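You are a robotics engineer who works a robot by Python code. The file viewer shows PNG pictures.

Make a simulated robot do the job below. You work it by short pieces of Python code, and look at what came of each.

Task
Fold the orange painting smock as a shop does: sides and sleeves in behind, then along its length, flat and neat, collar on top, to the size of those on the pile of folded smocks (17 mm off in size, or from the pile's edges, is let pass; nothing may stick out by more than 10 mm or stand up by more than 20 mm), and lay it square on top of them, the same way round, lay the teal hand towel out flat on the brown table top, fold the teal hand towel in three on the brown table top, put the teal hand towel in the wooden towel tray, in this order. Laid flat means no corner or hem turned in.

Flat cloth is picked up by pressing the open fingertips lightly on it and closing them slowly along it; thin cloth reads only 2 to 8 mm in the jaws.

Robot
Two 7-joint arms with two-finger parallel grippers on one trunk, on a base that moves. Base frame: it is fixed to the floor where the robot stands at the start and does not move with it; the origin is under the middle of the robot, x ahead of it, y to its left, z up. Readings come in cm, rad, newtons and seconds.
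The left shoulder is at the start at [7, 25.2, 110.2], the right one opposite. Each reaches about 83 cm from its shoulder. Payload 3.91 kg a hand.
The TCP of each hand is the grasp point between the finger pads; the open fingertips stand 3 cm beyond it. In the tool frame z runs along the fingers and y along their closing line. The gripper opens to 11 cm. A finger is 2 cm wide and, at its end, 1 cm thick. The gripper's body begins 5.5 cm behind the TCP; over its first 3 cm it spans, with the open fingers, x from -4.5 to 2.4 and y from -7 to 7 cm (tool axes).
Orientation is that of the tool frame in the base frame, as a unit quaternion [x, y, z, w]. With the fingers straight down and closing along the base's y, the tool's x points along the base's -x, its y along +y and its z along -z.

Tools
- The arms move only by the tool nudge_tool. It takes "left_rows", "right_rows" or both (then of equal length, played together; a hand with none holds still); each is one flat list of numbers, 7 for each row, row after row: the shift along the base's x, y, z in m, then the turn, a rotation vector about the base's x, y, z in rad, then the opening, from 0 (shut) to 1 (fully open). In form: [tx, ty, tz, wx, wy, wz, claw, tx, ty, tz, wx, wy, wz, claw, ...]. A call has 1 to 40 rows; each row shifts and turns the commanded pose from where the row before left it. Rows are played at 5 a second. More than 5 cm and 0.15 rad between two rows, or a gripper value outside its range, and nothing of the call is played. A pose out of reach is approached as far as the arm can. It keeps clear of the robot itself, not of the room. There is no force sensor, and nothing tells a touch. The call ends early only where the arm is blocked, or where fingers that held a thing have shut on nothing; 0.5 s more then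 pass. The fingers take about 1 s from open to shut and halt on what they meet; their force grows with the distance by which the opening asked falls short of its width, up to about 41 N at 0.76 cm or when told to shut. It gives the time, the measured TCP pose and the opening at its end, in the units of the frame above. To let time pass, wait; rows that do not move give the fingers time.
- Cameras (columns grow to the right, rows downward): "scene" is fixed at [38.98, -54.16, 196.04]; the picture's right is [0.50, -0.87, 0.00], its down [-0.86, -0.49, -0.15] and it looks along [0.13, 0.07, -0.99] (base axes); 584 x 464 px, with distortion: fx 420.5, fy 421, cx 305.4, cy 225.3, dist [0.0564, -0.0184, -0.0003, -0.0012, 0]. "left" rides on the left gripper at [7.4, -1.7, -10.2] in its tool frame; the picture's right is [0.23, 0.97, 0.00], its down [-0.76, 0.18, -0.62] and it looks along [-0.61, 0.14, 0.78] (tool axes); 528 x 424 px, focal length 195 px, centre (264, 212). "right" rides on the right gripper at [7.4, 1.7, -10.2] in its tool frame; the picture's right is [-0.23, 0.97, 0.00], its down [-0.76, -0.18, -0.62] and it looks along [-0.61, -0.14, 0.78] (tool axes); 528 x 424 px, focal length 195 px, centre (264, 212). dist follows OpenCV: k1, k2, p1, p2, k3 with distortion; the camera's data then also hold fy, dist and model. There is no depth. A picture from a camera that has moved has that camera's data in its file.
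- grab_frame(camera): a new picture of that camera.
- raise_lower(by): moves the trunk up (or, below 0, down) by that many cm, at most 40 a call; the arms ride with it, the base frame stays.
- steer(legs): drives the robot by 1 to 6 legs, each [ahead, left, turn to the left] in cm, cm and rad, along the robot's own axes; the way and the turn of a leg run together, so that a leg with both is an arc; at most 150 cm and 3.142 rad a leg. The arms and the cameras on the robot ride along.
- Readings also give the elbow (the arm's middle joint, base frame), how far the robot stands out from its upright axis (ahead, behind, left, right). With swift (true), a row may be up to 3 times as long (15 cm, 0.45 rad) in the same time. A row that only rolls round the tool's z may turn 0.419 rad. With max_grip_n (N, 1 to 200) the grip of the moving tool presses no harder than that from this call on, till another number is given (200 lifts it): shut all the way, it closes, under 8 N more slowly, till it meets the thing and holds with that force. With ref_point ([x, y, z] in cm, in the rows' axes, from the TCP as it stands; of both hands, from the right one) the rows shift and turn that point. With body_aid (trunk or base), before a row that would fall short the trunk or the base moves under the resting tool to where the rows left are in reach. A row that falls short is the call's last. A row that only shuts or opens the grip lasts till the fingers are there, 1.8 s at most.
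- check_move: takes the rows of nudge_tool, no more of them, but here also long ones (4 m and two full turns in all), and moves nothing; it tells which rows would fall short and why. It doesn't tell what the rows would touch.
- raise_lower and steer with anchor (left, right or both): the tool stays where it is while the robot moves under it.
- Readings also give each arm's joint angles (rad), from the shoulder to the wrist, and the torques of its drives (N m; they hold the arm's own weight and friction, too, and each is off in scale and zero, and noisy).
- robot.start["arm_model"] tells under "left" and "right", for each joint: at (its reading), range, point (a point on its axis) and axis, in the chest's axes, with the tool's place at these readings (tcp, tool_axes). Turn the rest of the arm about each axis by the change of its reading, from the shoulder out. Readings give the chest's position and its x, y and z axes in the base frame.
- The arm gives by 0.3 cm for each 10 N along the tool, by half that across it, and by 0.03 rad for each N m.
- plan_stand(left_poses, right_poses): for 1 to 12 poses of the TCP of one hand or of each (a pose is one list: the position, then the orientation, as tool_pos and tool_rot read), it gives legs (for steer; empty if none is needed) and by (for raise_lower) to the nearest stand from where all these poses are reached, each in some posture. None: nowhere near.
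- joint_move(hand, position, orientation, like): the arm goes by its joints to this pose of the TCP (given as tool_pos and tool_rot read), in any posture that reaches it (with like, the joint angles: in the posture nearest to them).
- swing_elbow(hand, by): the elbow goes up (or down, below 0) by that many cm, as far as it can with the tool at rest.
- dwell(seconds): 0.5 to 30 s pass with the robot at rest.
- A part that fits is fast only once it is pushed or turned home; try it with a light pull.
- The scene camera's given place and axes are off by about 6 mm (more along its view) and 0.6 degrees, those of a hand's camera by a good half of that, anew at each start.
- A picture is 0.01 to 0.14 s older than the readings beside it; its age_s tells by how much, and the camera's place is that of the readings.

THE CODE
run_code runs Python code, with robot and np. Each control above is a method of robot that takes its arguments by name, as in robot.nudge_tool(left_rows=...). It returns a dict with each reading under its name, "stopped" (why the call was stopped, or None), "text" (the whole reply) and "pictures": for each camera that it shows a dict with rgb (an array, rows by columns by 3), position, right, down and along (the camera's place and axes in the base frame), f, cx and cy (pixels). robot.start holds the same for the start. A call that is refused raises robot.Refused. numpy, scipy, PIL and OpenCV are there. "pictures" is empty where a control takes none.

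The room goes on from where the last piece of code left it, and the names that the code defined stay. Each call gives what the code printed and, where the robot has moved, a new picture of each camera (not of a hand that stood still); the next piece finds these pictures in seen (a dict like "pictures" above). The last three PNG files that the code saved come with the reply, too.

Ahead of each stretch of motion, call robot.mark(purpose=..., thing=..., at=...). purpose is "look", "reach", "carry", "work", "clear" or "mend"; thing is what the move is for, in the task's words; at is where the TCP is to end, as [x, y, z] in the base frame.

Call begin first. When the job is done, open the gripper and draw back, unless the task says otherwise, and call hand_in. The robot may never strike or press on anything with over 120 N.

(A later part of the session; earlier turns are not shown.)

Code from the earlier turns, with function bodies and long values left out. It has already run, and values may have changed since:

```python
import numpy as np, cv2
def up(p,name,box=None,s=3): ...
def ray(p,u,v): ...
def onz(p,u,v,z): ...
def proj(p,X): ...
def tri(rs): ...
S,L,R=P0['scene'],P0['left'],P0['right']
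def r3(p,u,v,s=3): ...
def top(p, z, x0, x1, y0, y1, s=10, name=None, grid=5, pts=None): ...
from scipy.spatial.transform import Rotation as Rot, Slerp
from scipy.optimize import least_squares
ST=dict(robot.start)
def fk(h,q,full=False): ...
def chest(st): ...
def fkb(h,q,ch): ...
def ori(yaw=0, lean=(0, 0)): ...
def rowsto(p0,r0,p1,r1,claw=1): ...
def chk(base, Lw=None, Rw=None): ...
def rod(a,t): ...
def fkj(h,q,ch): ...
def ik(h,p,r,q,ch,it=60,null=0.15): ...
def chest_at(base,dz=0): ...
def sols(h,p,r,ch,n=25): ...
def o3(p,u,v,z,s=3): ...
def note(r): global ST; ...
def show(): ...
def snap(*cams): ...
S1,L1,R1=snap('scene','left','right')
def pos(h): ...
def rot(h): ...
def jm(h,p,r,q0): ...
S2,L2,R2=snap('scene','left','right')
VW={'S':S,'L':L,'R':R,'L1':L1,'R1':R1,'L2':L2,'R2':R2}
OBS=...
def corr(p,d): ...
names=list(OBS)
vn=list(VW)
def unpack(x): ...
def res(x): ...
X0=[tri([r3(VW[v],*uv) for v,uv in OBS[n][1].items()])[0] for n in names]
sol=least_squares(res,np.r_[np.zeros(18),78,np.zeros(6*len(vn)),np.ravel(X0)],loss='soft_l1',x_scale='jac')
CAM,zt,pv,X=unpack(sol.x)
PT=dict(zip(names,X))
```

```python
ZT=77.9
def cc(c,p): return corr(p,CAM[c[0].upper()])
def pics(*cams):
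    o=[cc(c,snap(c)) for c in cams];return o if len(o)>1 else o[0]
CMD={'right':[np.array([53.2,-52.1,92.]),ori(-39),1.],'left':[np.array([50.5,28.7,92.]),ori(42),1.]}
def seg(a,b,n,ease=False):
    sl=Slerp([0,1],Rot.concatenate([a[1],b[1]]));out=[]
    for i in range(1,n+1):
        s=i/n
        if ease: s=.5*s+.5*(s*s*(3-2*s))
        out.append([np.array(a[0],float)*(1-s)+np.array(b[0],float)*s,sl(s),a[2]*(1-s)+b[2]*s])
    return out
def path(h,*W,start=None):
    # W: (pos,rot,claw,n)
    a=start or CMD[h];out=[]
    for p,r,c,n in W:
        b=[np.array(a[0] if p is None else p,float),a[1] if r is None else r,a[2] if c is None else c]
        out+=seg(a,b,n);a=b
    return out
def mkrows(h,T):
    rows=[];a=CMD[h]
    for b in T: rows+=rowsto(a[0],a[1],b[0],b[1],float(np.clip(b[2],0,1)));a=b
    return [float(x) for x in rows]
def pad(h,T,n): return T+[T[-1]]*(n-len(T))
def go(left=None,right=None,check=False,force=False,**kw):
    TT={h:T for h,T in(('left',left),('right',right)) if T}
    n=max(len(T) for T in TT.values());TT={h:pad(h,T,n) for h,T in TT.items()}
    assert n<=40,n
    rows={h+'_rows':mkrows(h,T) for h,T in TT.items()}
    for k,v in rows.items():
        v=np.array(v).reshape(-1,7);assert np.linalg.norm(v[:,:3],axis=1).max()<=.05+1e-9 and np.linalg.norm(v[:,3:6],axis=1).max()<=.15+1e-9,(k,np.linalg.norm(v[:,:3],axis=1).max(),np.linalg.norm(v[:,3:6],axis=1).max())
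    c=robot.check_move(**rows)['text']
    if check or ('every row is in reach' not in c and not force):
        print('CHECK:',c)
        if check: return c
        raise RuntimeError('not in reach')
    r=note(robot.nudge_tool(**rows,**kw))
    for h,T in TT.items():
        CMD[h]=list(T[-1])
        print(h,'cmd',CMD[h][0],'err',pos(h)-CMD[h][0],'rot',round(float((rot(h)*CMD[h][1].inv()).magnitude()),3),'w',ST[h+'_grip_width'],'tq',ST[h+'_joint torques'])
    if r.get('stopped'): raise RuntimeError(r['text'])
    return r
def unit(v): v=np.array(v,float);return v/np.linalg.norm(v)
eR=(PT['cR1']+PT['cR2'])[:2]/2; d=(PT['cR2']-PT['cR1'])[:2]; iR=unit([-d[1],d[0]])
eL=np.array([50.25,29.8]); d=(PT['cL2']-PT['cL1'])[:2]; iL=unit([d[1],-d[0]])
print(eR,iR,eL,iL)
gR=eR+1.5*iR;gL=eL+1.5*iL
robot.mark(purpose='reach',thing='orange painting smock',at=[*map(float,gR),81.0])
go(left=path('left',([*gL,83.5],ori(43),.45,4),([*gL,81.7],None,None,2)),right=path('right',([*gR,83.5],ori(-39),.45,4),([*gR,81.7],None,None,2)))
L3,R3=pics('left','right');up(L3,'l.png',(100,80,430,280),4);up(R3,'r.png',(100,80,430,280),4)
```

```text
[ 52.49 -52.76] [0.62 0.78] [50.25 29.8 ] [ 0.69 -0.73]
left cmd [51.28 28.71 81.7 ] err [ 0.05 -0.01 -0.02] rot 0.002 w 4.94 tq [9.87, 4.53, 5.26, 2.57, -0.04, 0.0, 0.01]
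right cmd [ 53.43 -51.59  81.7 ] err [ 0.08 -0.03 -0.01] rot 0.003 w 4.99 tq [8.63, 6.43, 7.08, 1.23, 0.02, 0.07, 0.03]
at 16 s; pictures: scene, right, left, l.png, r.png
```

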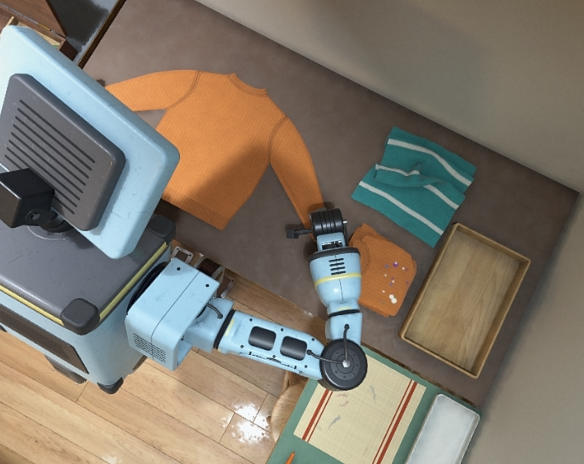

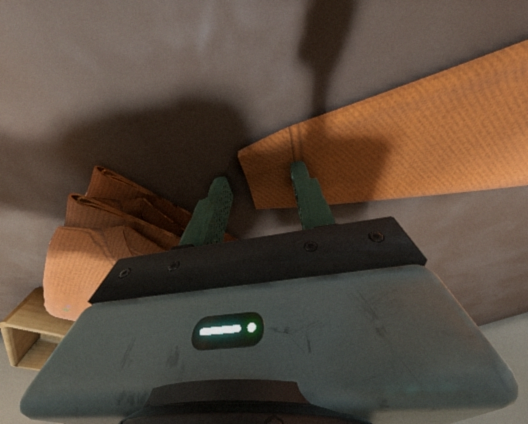

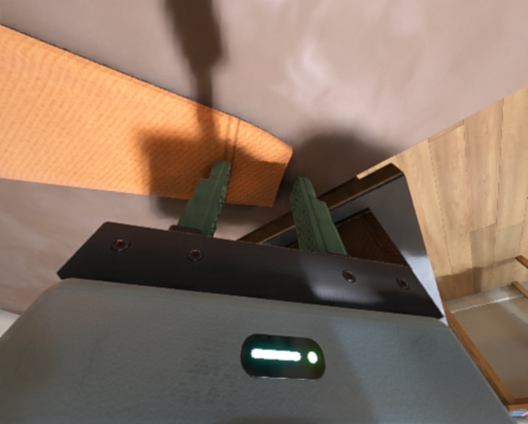

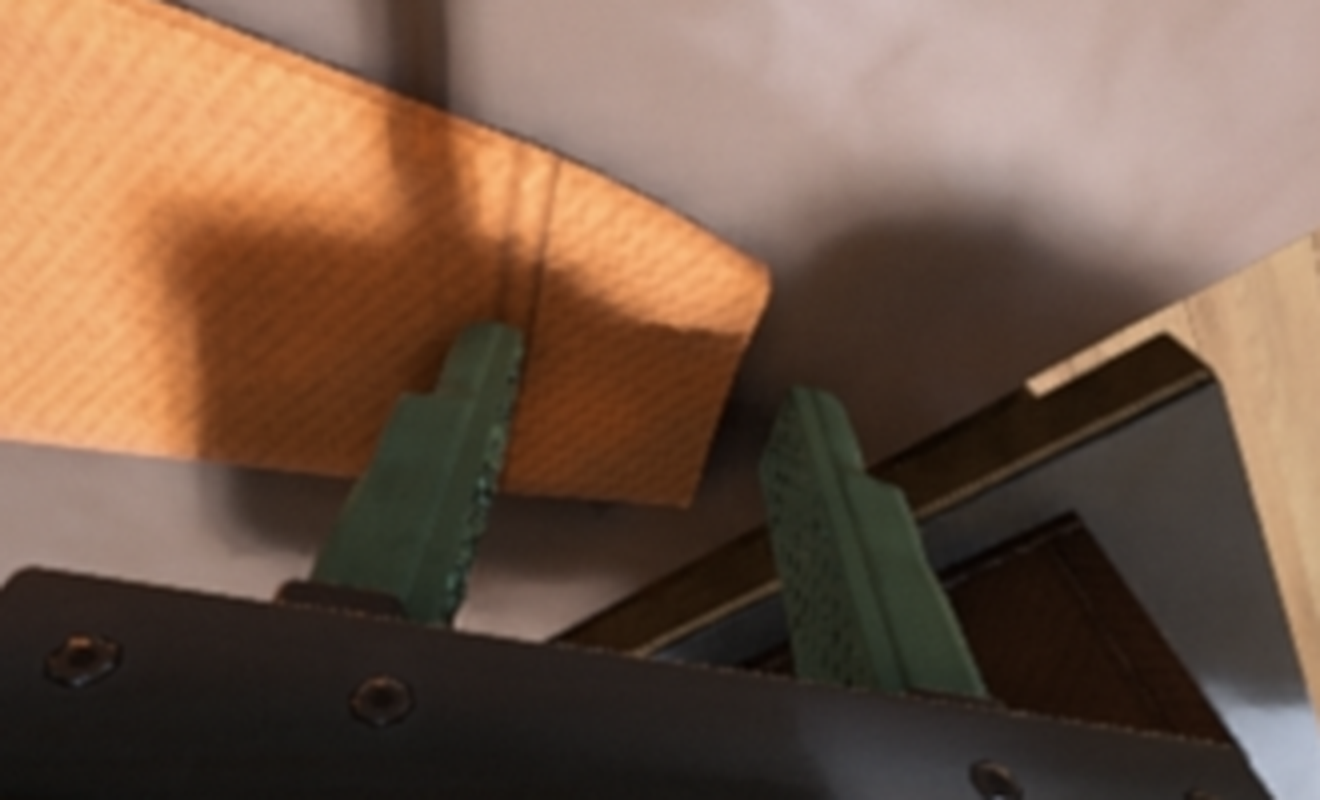

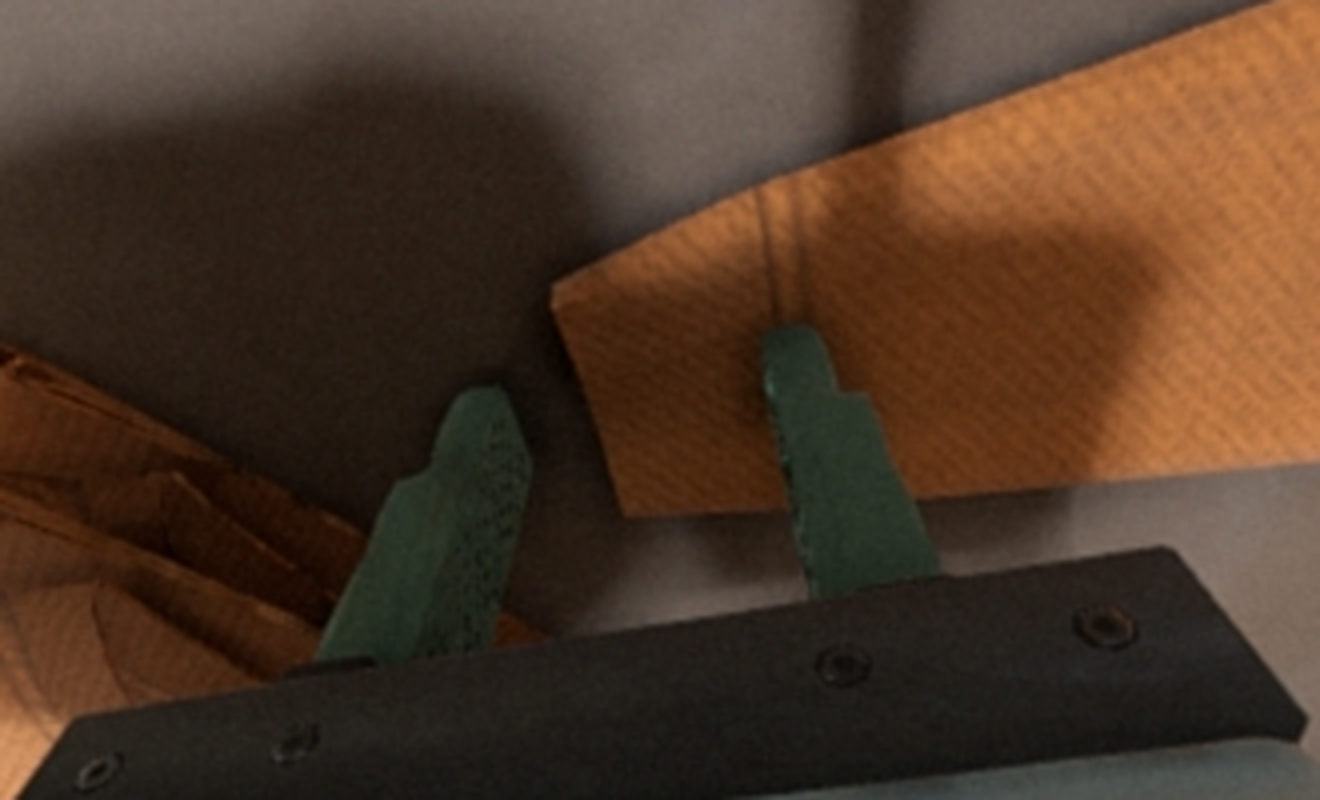

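```python
for z in (81.2,80.9,80.6):
    go(left=path('left',([*gL,z],None,None,1)),right=path('right',([*gR,z],None,None,1)))
    if all(pos(h)[2]-z>.12 for h in CMD): break
L4,R4=pics('left','right');up(L4,'l.png',(100,80,430,280),4);up(R4,'r.png',(100,80,430,280),4)
```

```text
left cmd [51.28 28.71 81.2 ] err [ 0.02 -0.02  0.04] rot 0.005 w 4.92 tq [9.16, 4.37, 4.69, 2.53, 0.04, 0.09, 0.03]
right cmd [ 53.43 -51.59  81.2 ] err [ 0.07 -0.03  0.36] rot 0.008 w 4.96 tq [6.02, 5.44, 5.16, 0.53, -0.02, 0.24, 0.0]
left cmd [51.28 28.71 80.9 ] err [-0.   -0.02  0.29] rot 0.009 w 4.92 tq [6.76, 5.05, 3.92, 2.19, -0.11, -0.01, -0.05]
right cmd [ 53.43 -51.59  80.9 ] err [ 0.05 -0.04  0.64] rot 0.013 w 4.96 tq [4.0, 4.93, 3.46, -0.15, -0.13, 0.08, -0.01]
at 16 s; pictures: scene, left, l.png, r.png
```

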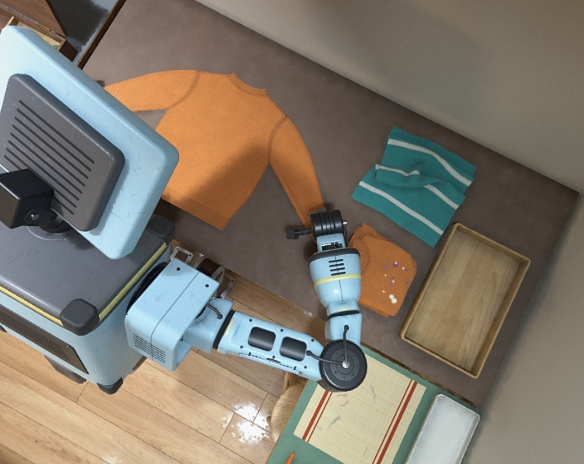

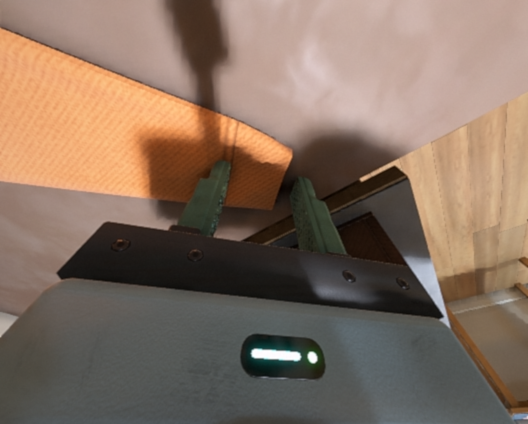

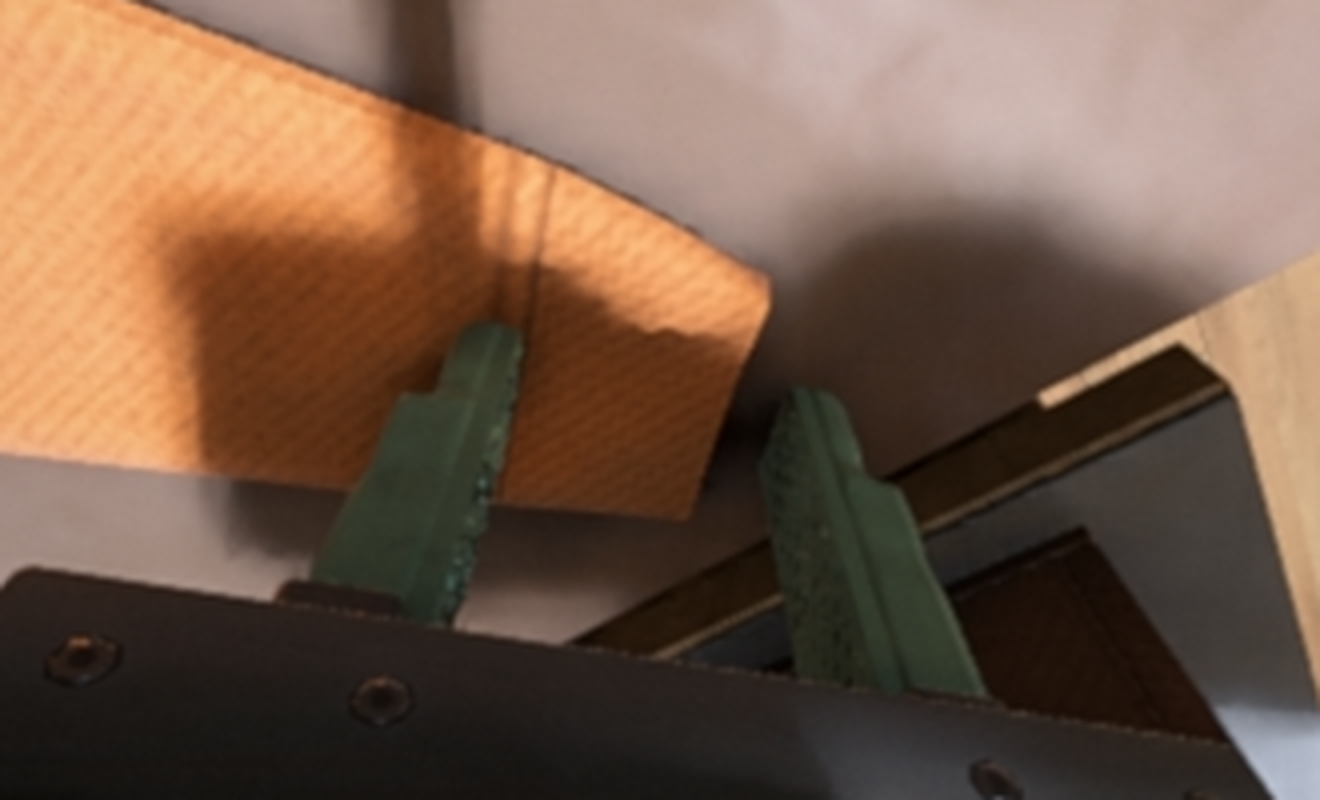

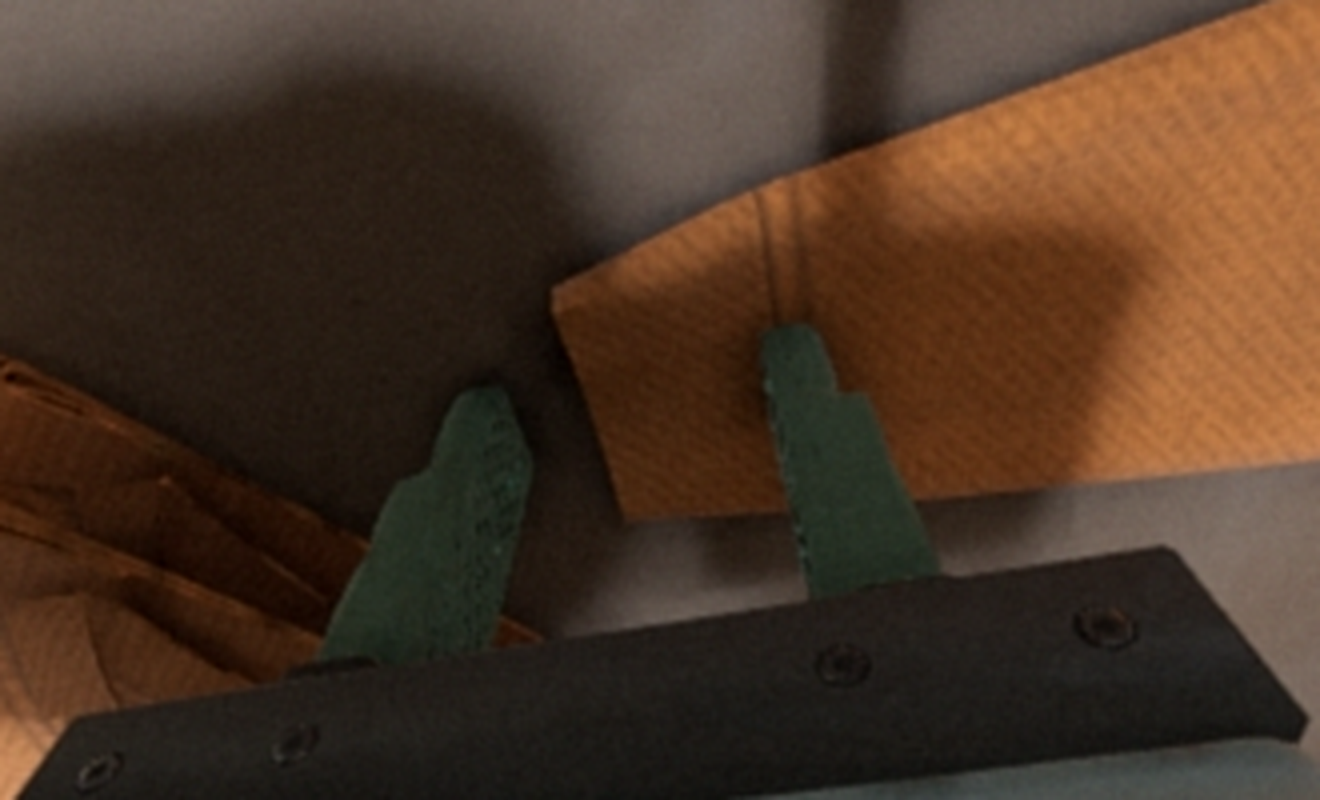

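```python
robot.mark(purpose='work',thing='orange painting smock',at=[*map(float,gR+1.5*iR),81.35])
def closing(h,g,i,z,c0,shift,n=6):
    return path(h,([*g,z],None,c0,1),([*(g+shift*i),z],None,.13,n),(None,None,0.,1),(None,None,0.,2))
go(left=closing('left',gL,iL,81.0,.45,1.5),right=closing('right',gR,iR,81.35,.45,1.5))
def hp():
    global Lp,Rp
    Lp,Rp=pics('left','right');up(Lp,'l.png',(100,60,430,280),4);up(Rp,'r.png',(100,60,430,280),4)
hp()
```

```text
left cmd [52.31 27.62 81.  ] err [ 0.06 -0.11  0.2 ] rot 0.006 w 0.34 tq [8.58, 4.61, 3.97, 2.54, -0.06, -0.15, -0.04]
right cmd [ 54.36 -50.42  81.35] err [0.08 0.04 0.28] rot 0.006 w 0.39 tq [7.75, 4.78, 5.89, 0.72, -0.04, -0.01, 0.01]
at 24 s; pictures: scene, right, left, l.png, r.png
```

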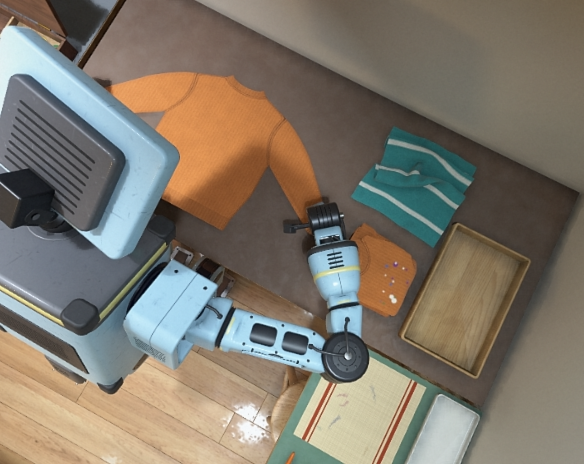

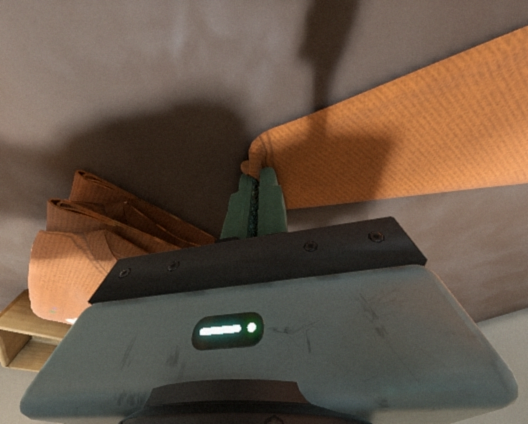

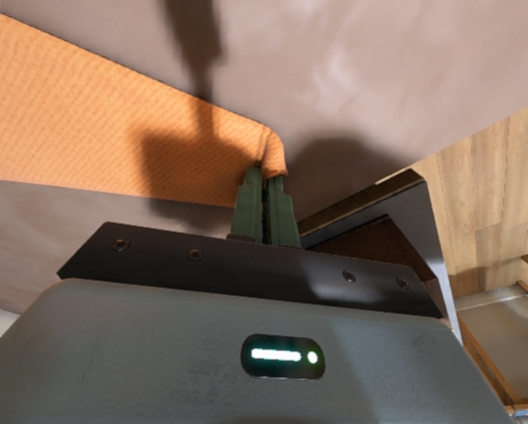

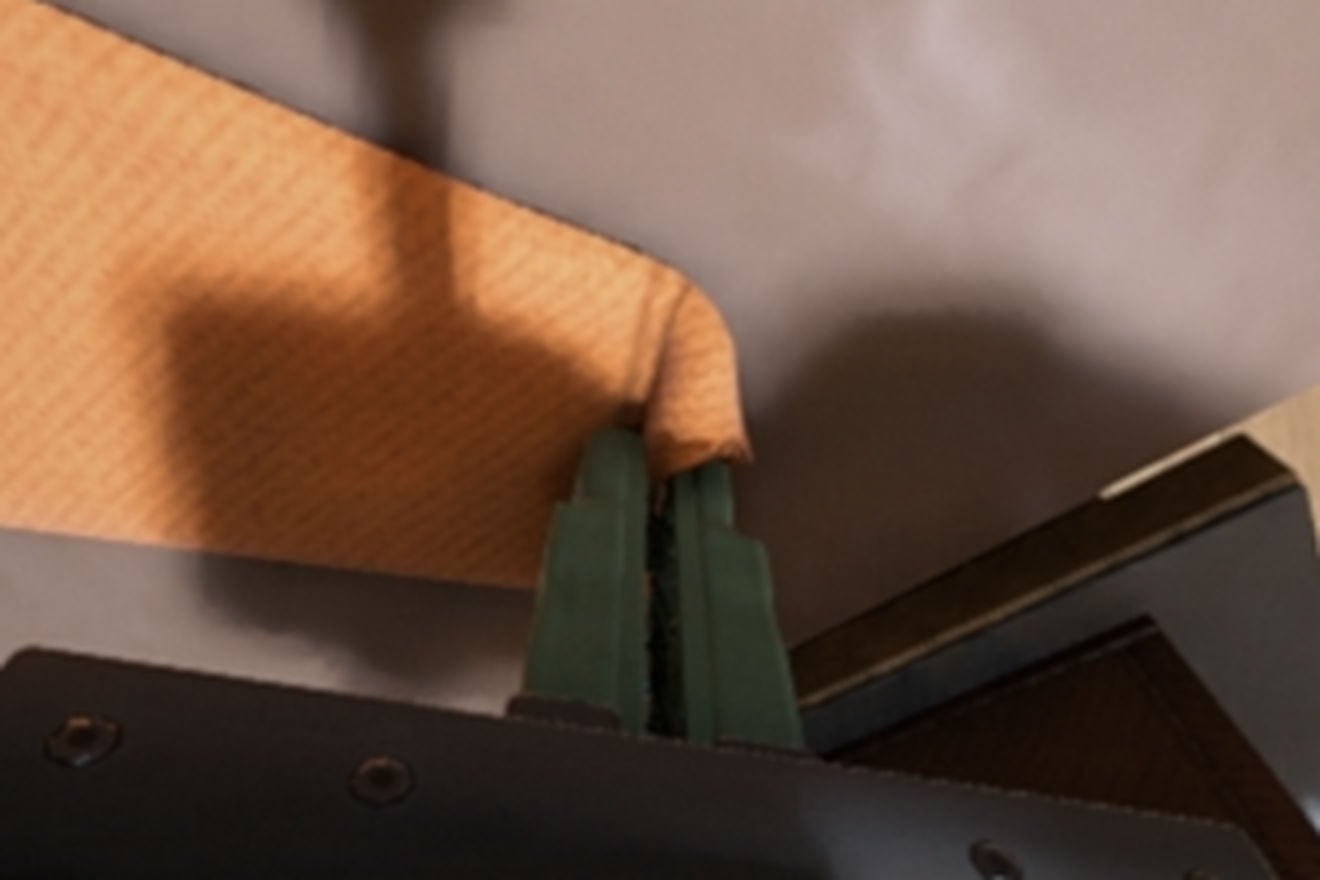

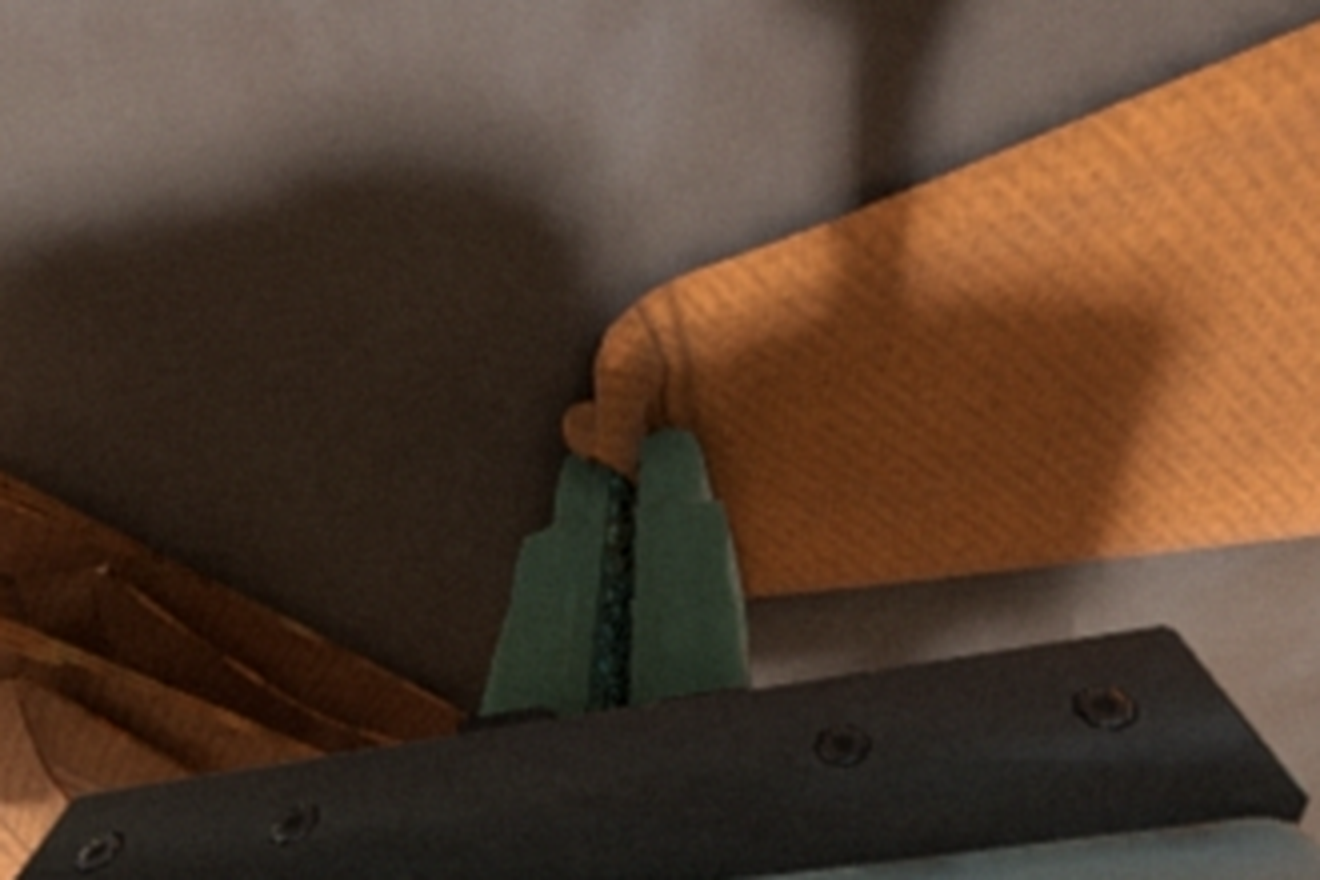

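```python
O=np.array([40.16,-11.82]);vh=unit([42.88,1.18]);uh=np.array([vh[1],-vh[0]])
def W(u,v): return O+u*uh+v*vh
def UV(p): p=np.array(p)[:2]-O;return np.array([p@uh,p@vh])
def mirror(p,a,b):
    t=unit(np.array(b)-a);d=np.array(p)-a;return a+2*(d@t)*t-d
def arc(p0,p1,H,r0,r1,n,c=0.,k=1.0):
    # rounded arch from p0 to p1
    sl=Slerp([0,1],Rot.concatenate([r0,r1]));out=[]
    for i in range(1,n+1):
        s=i/n;a=np.pi*s;w=(1-k)*s+k*(1-np.cos(a))/2
        p=np.array(p0)*(1-w)+np.array(p1)*w;p[2]+=H*np.sin(a)
        out.append([p,sl(s),c])
    return out
mR=eR+4*iR;fa,fb=W(16.3,37.6),W(18.3,23)
tR=mirror(mR,fa,fb);print(tR,UV(tR))
SR=arc(CMD['right'][0],[*tR,82.6],14.5,ori(-39),ori(52),22,k=.6)
print(go(right=SR,check=True))
robot.mark(purpose='work',thing='orange painting smock',at=[*map(float,tR),82.6])
go(right=SR[:14])
Sp=pics('scene');up(Sp,'s.png',(100,50,380,260),5)
```

```text
[ 48.97 -13.18] [1.6  8.77]
CHECK: every row is in reach
every row is in reach
right cmd [ 50.7  -25.13  95.39] err [0.06 0.06 0.04] rot 0.003 w 0.24 tq [13.68, 0.47, 6.89, -0.27, 0.01, 0.03, -0.03]
at 27 s; pictures: scene, right, s.png
```

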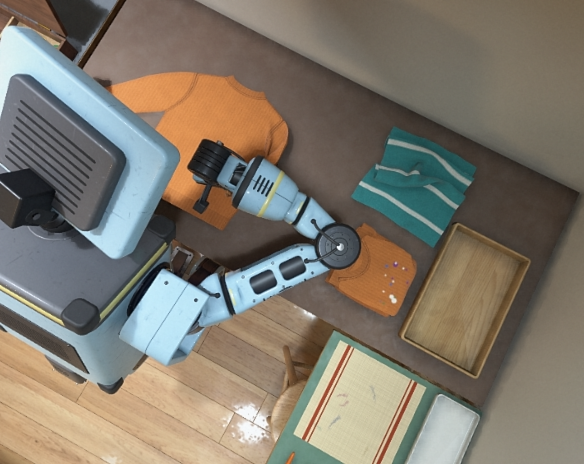

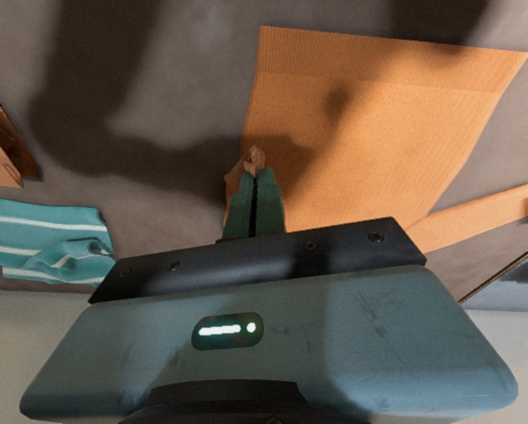

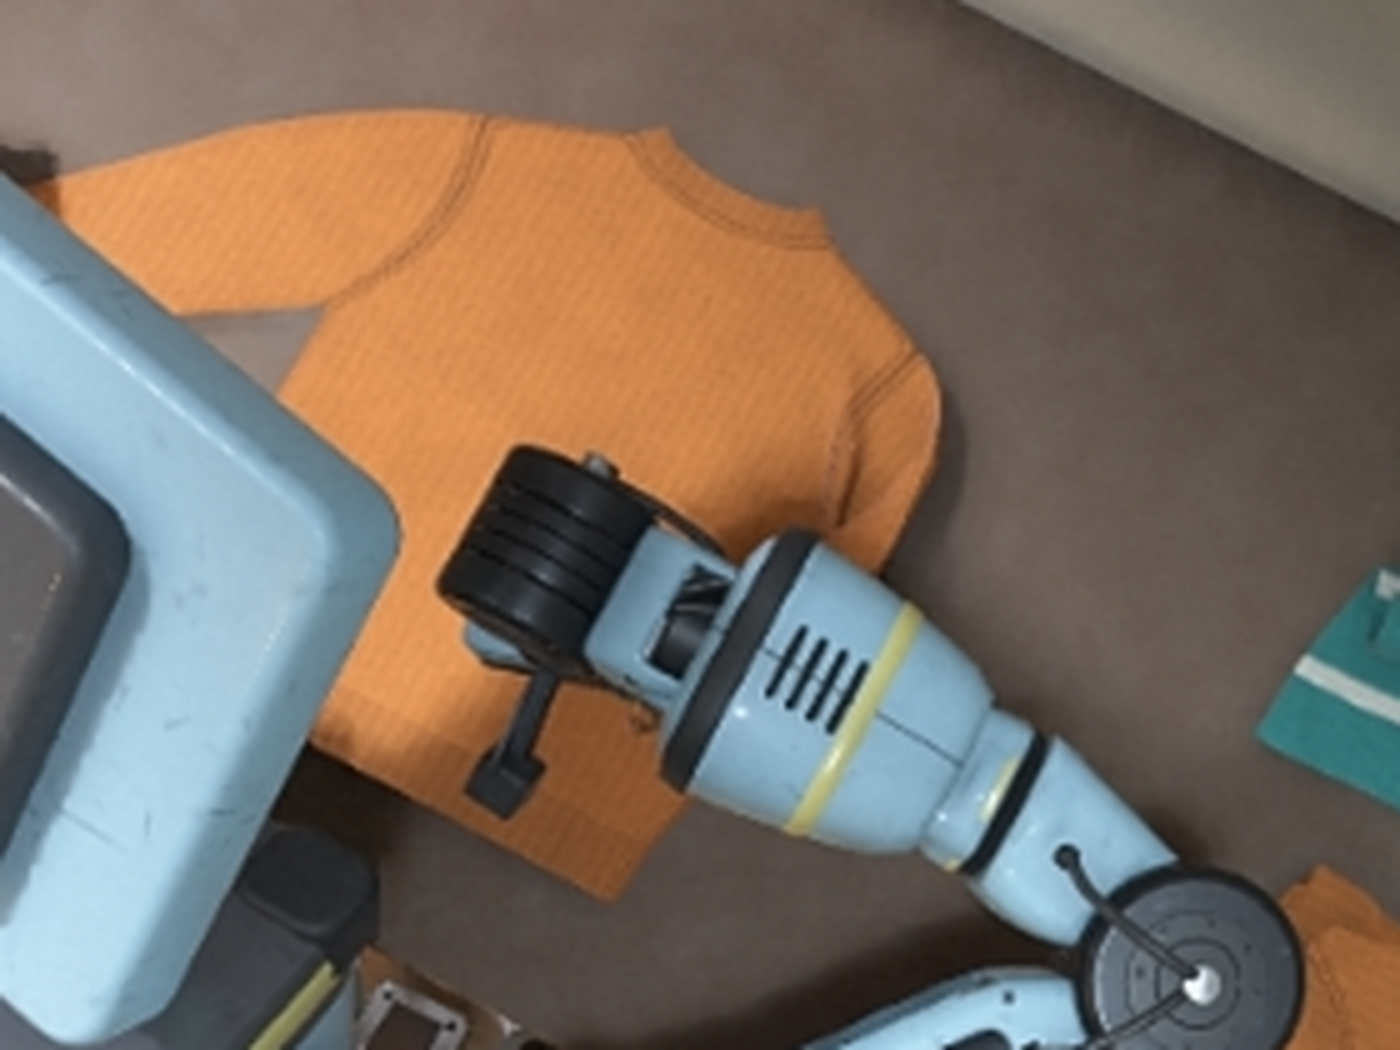

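```python
go(right=SR[14:])
Sp,Lp,Rp=pics('scene','left','right');up(Sp,'s.png',(100,50,380,260),5);up(Rp,'r.png',(60,20,500,280),3)
```

```text
right cmd [ 48.97 -13.18  82.6 ] err [ 0.05 -0.03 -0.03] rot 0.009 w 0.24 tq [14.64, -0.89, 6.89, 2.34, -0.07, 0.12, 0.02]
at 29 s; pictures: scene, right, s.png, r.png
```

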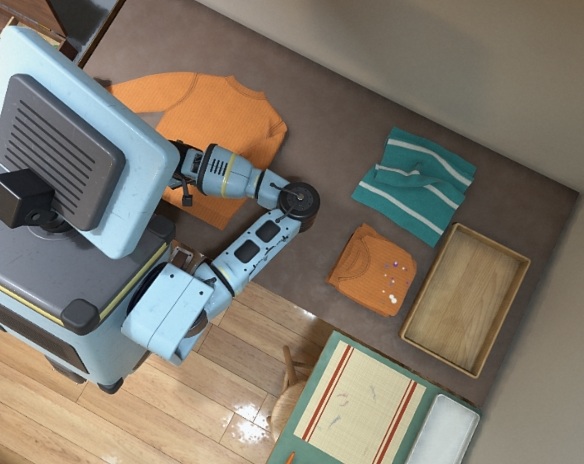

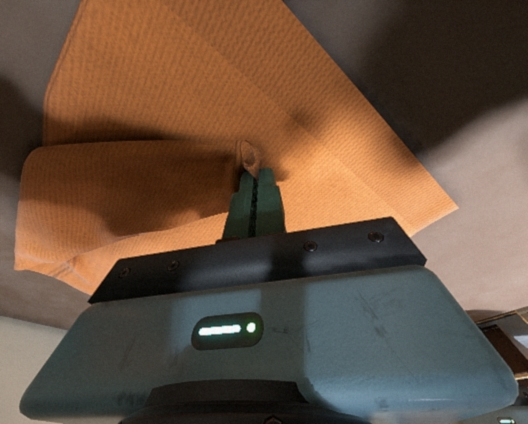

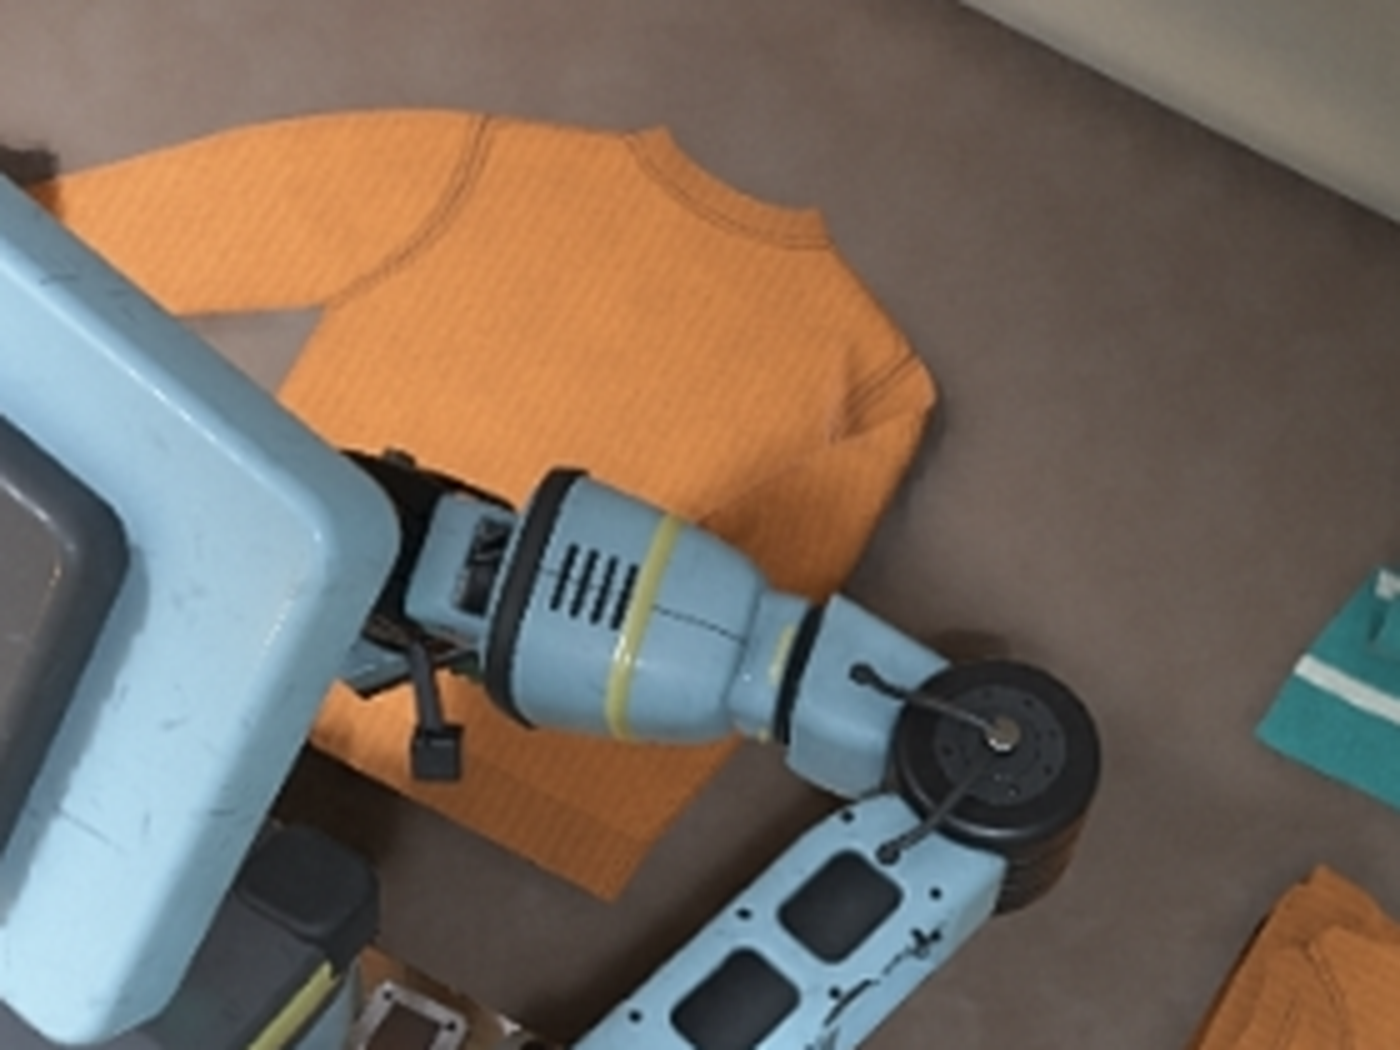

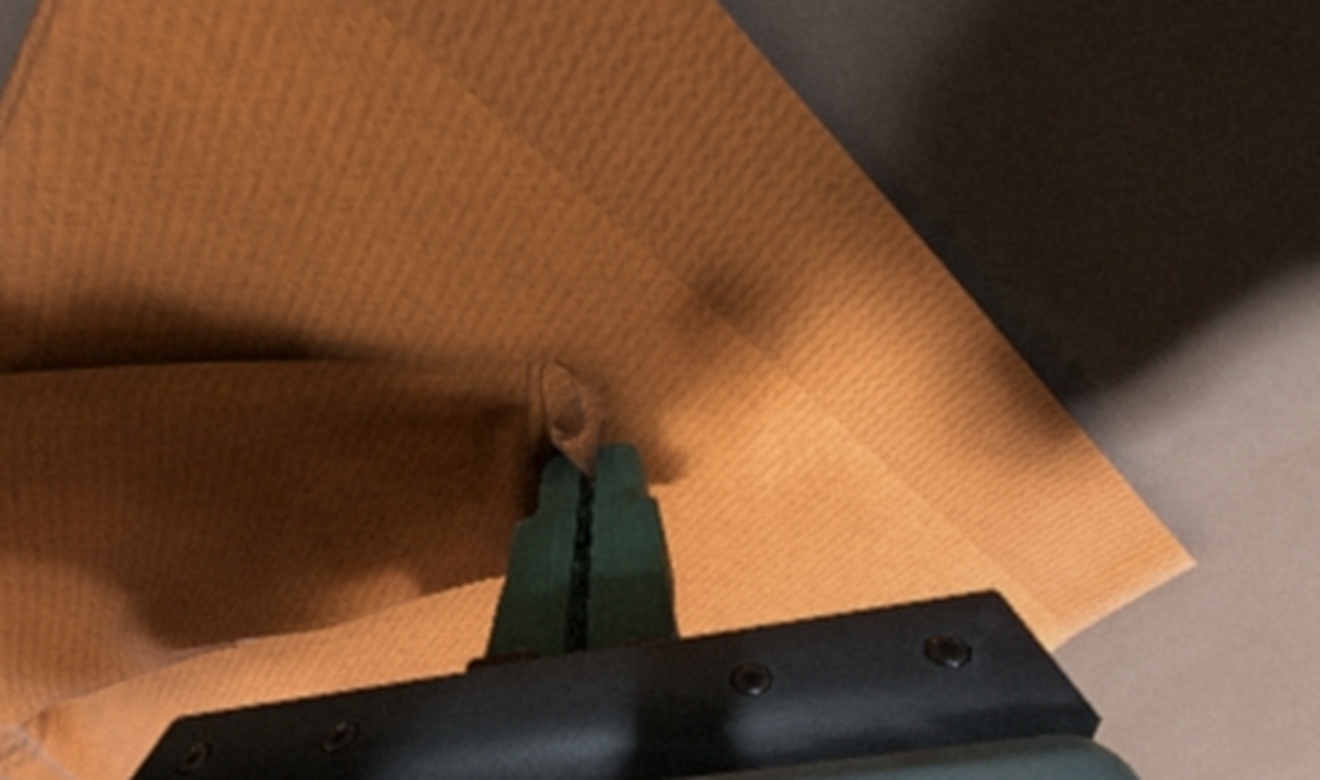

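```python
fR=unit(mirror(mR-iR,fa,fb)-tR);print(fR)
robot.mark(purpose='clear',thing='orange painting smock',at=[66,-30,96])
go(right=path('right',([*(tR+.8*fR),82.8],None,.3,2),([*(tR+2.2*fR),83.6],None,.35,2),([*(tR+2.5*fR),87],ori(46),.45,2),([56,-20,94],ori(22),.45,4),([66,-30,96],ori(2),.45,4)))
Sp,Rp=pics('scene','right');up(Sp,'s.png',(100,50,380,260),5);up(Rp,'r.png',(0,0,528,280),3)
```

```text
[-0.84  0.54]
right cmd [ 66. -30.  96.] err [ 0.04  0.08 -0.04] rot 0.006 w 4.96 tq [17.38, -0.23, 7.88, -0.34, -0.05, 0.04, 0.07]
at 33 s; pictures: scene, right, s.png, r.png
```

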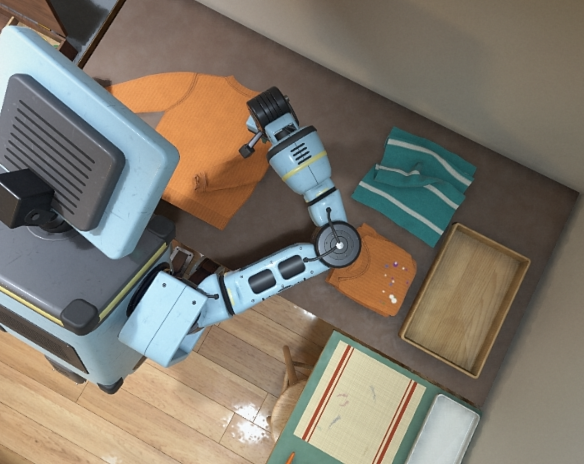

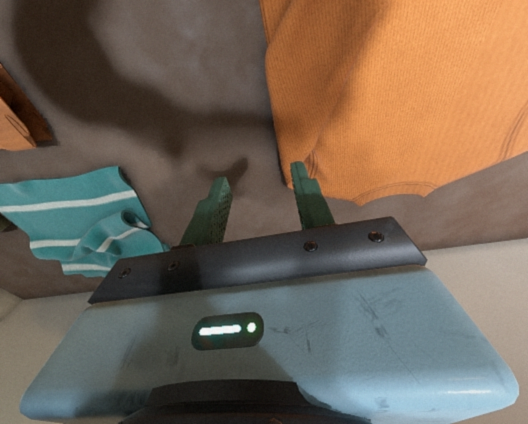

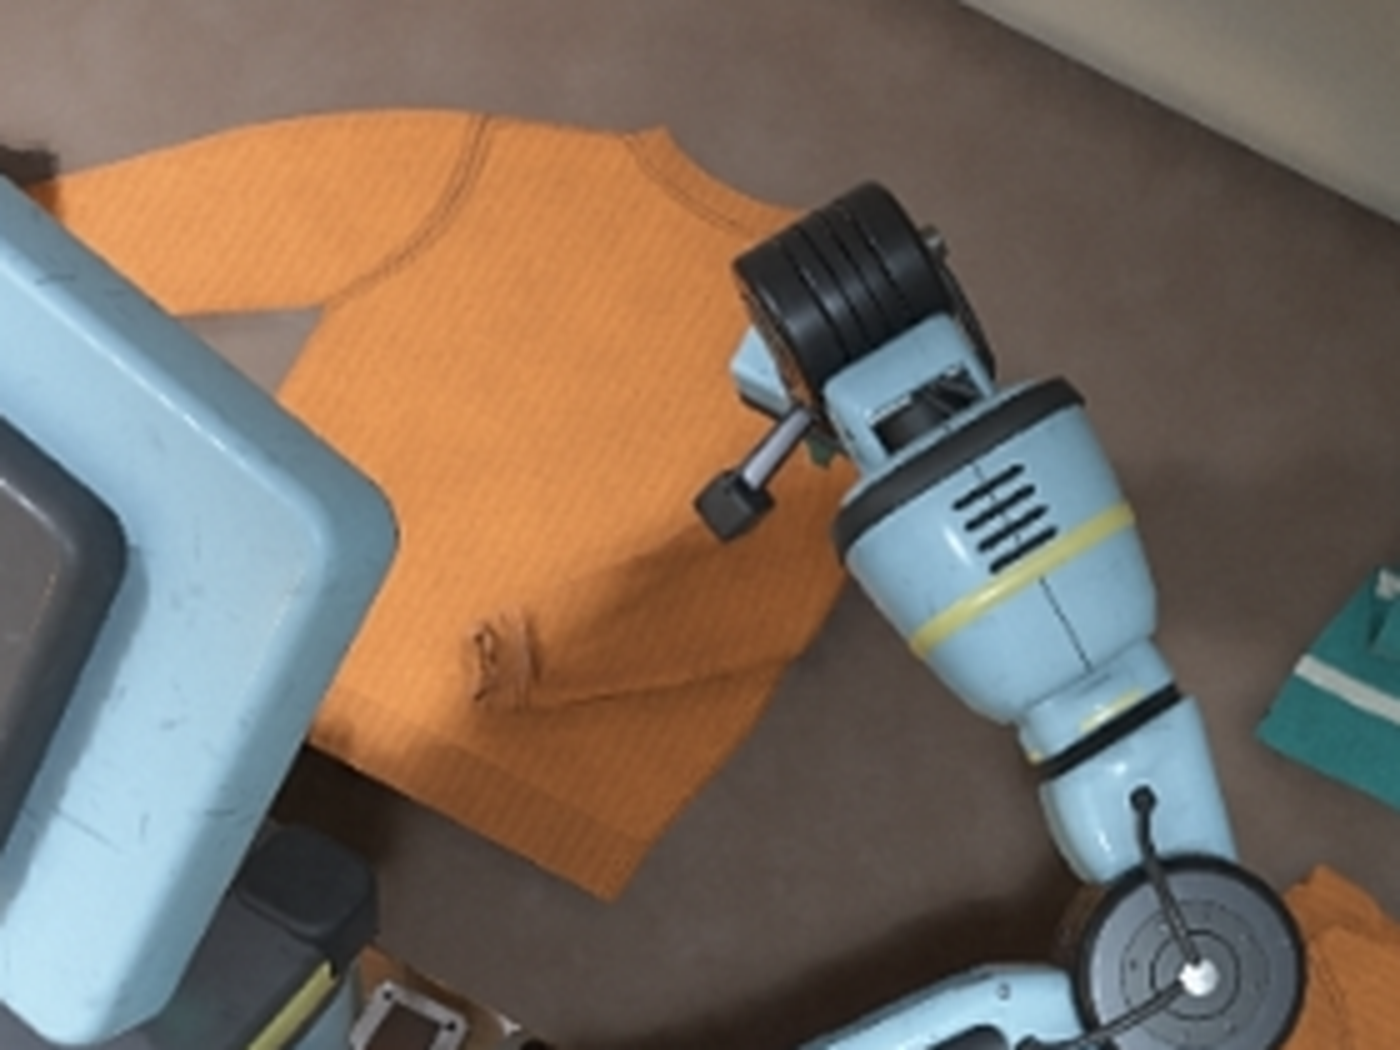

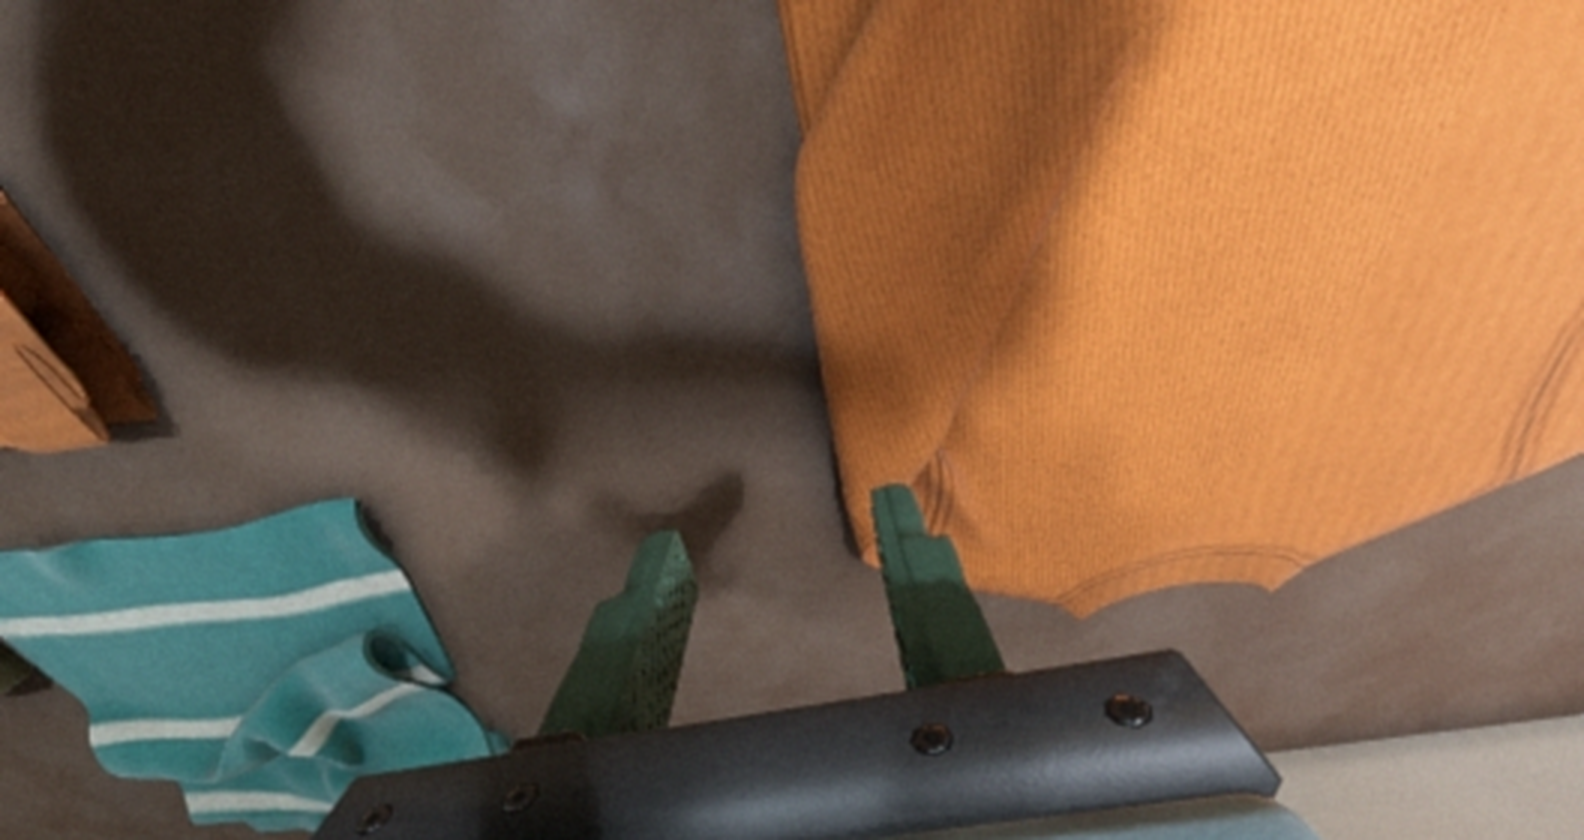

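```python
mL=eL+4*iL;fa2,fb2=W(-16.5,37.6),W(-18.7,23)
tL=mirror(mL,fa2,fb2);print(tL,UV(tL))
SL=arc(CMD['left'][0],[*tL,82.5],14.5,ori(43),ori(-48),22,k=.6)
robot.mark(purpose='work',thing='orange painting smock',at=[*map(float,tL),82.5])
go(left=SL[:18])
Sp,Lp=pics('scene','left');up(Lp,'l.png',(0,0,528,280),3)
```

```text
[48.6  -8.98] [-2.61  8.51]
left cmd [49.05 -4.57 90.16] err [ 0.03 -0.07  0.03] rot 0.007 w 0.34 tq [17.78, 0.21, 5.87, 2.14, -0.08, 0.07, 0.02]
at 37 s; pictures: scene, left, l.png
```

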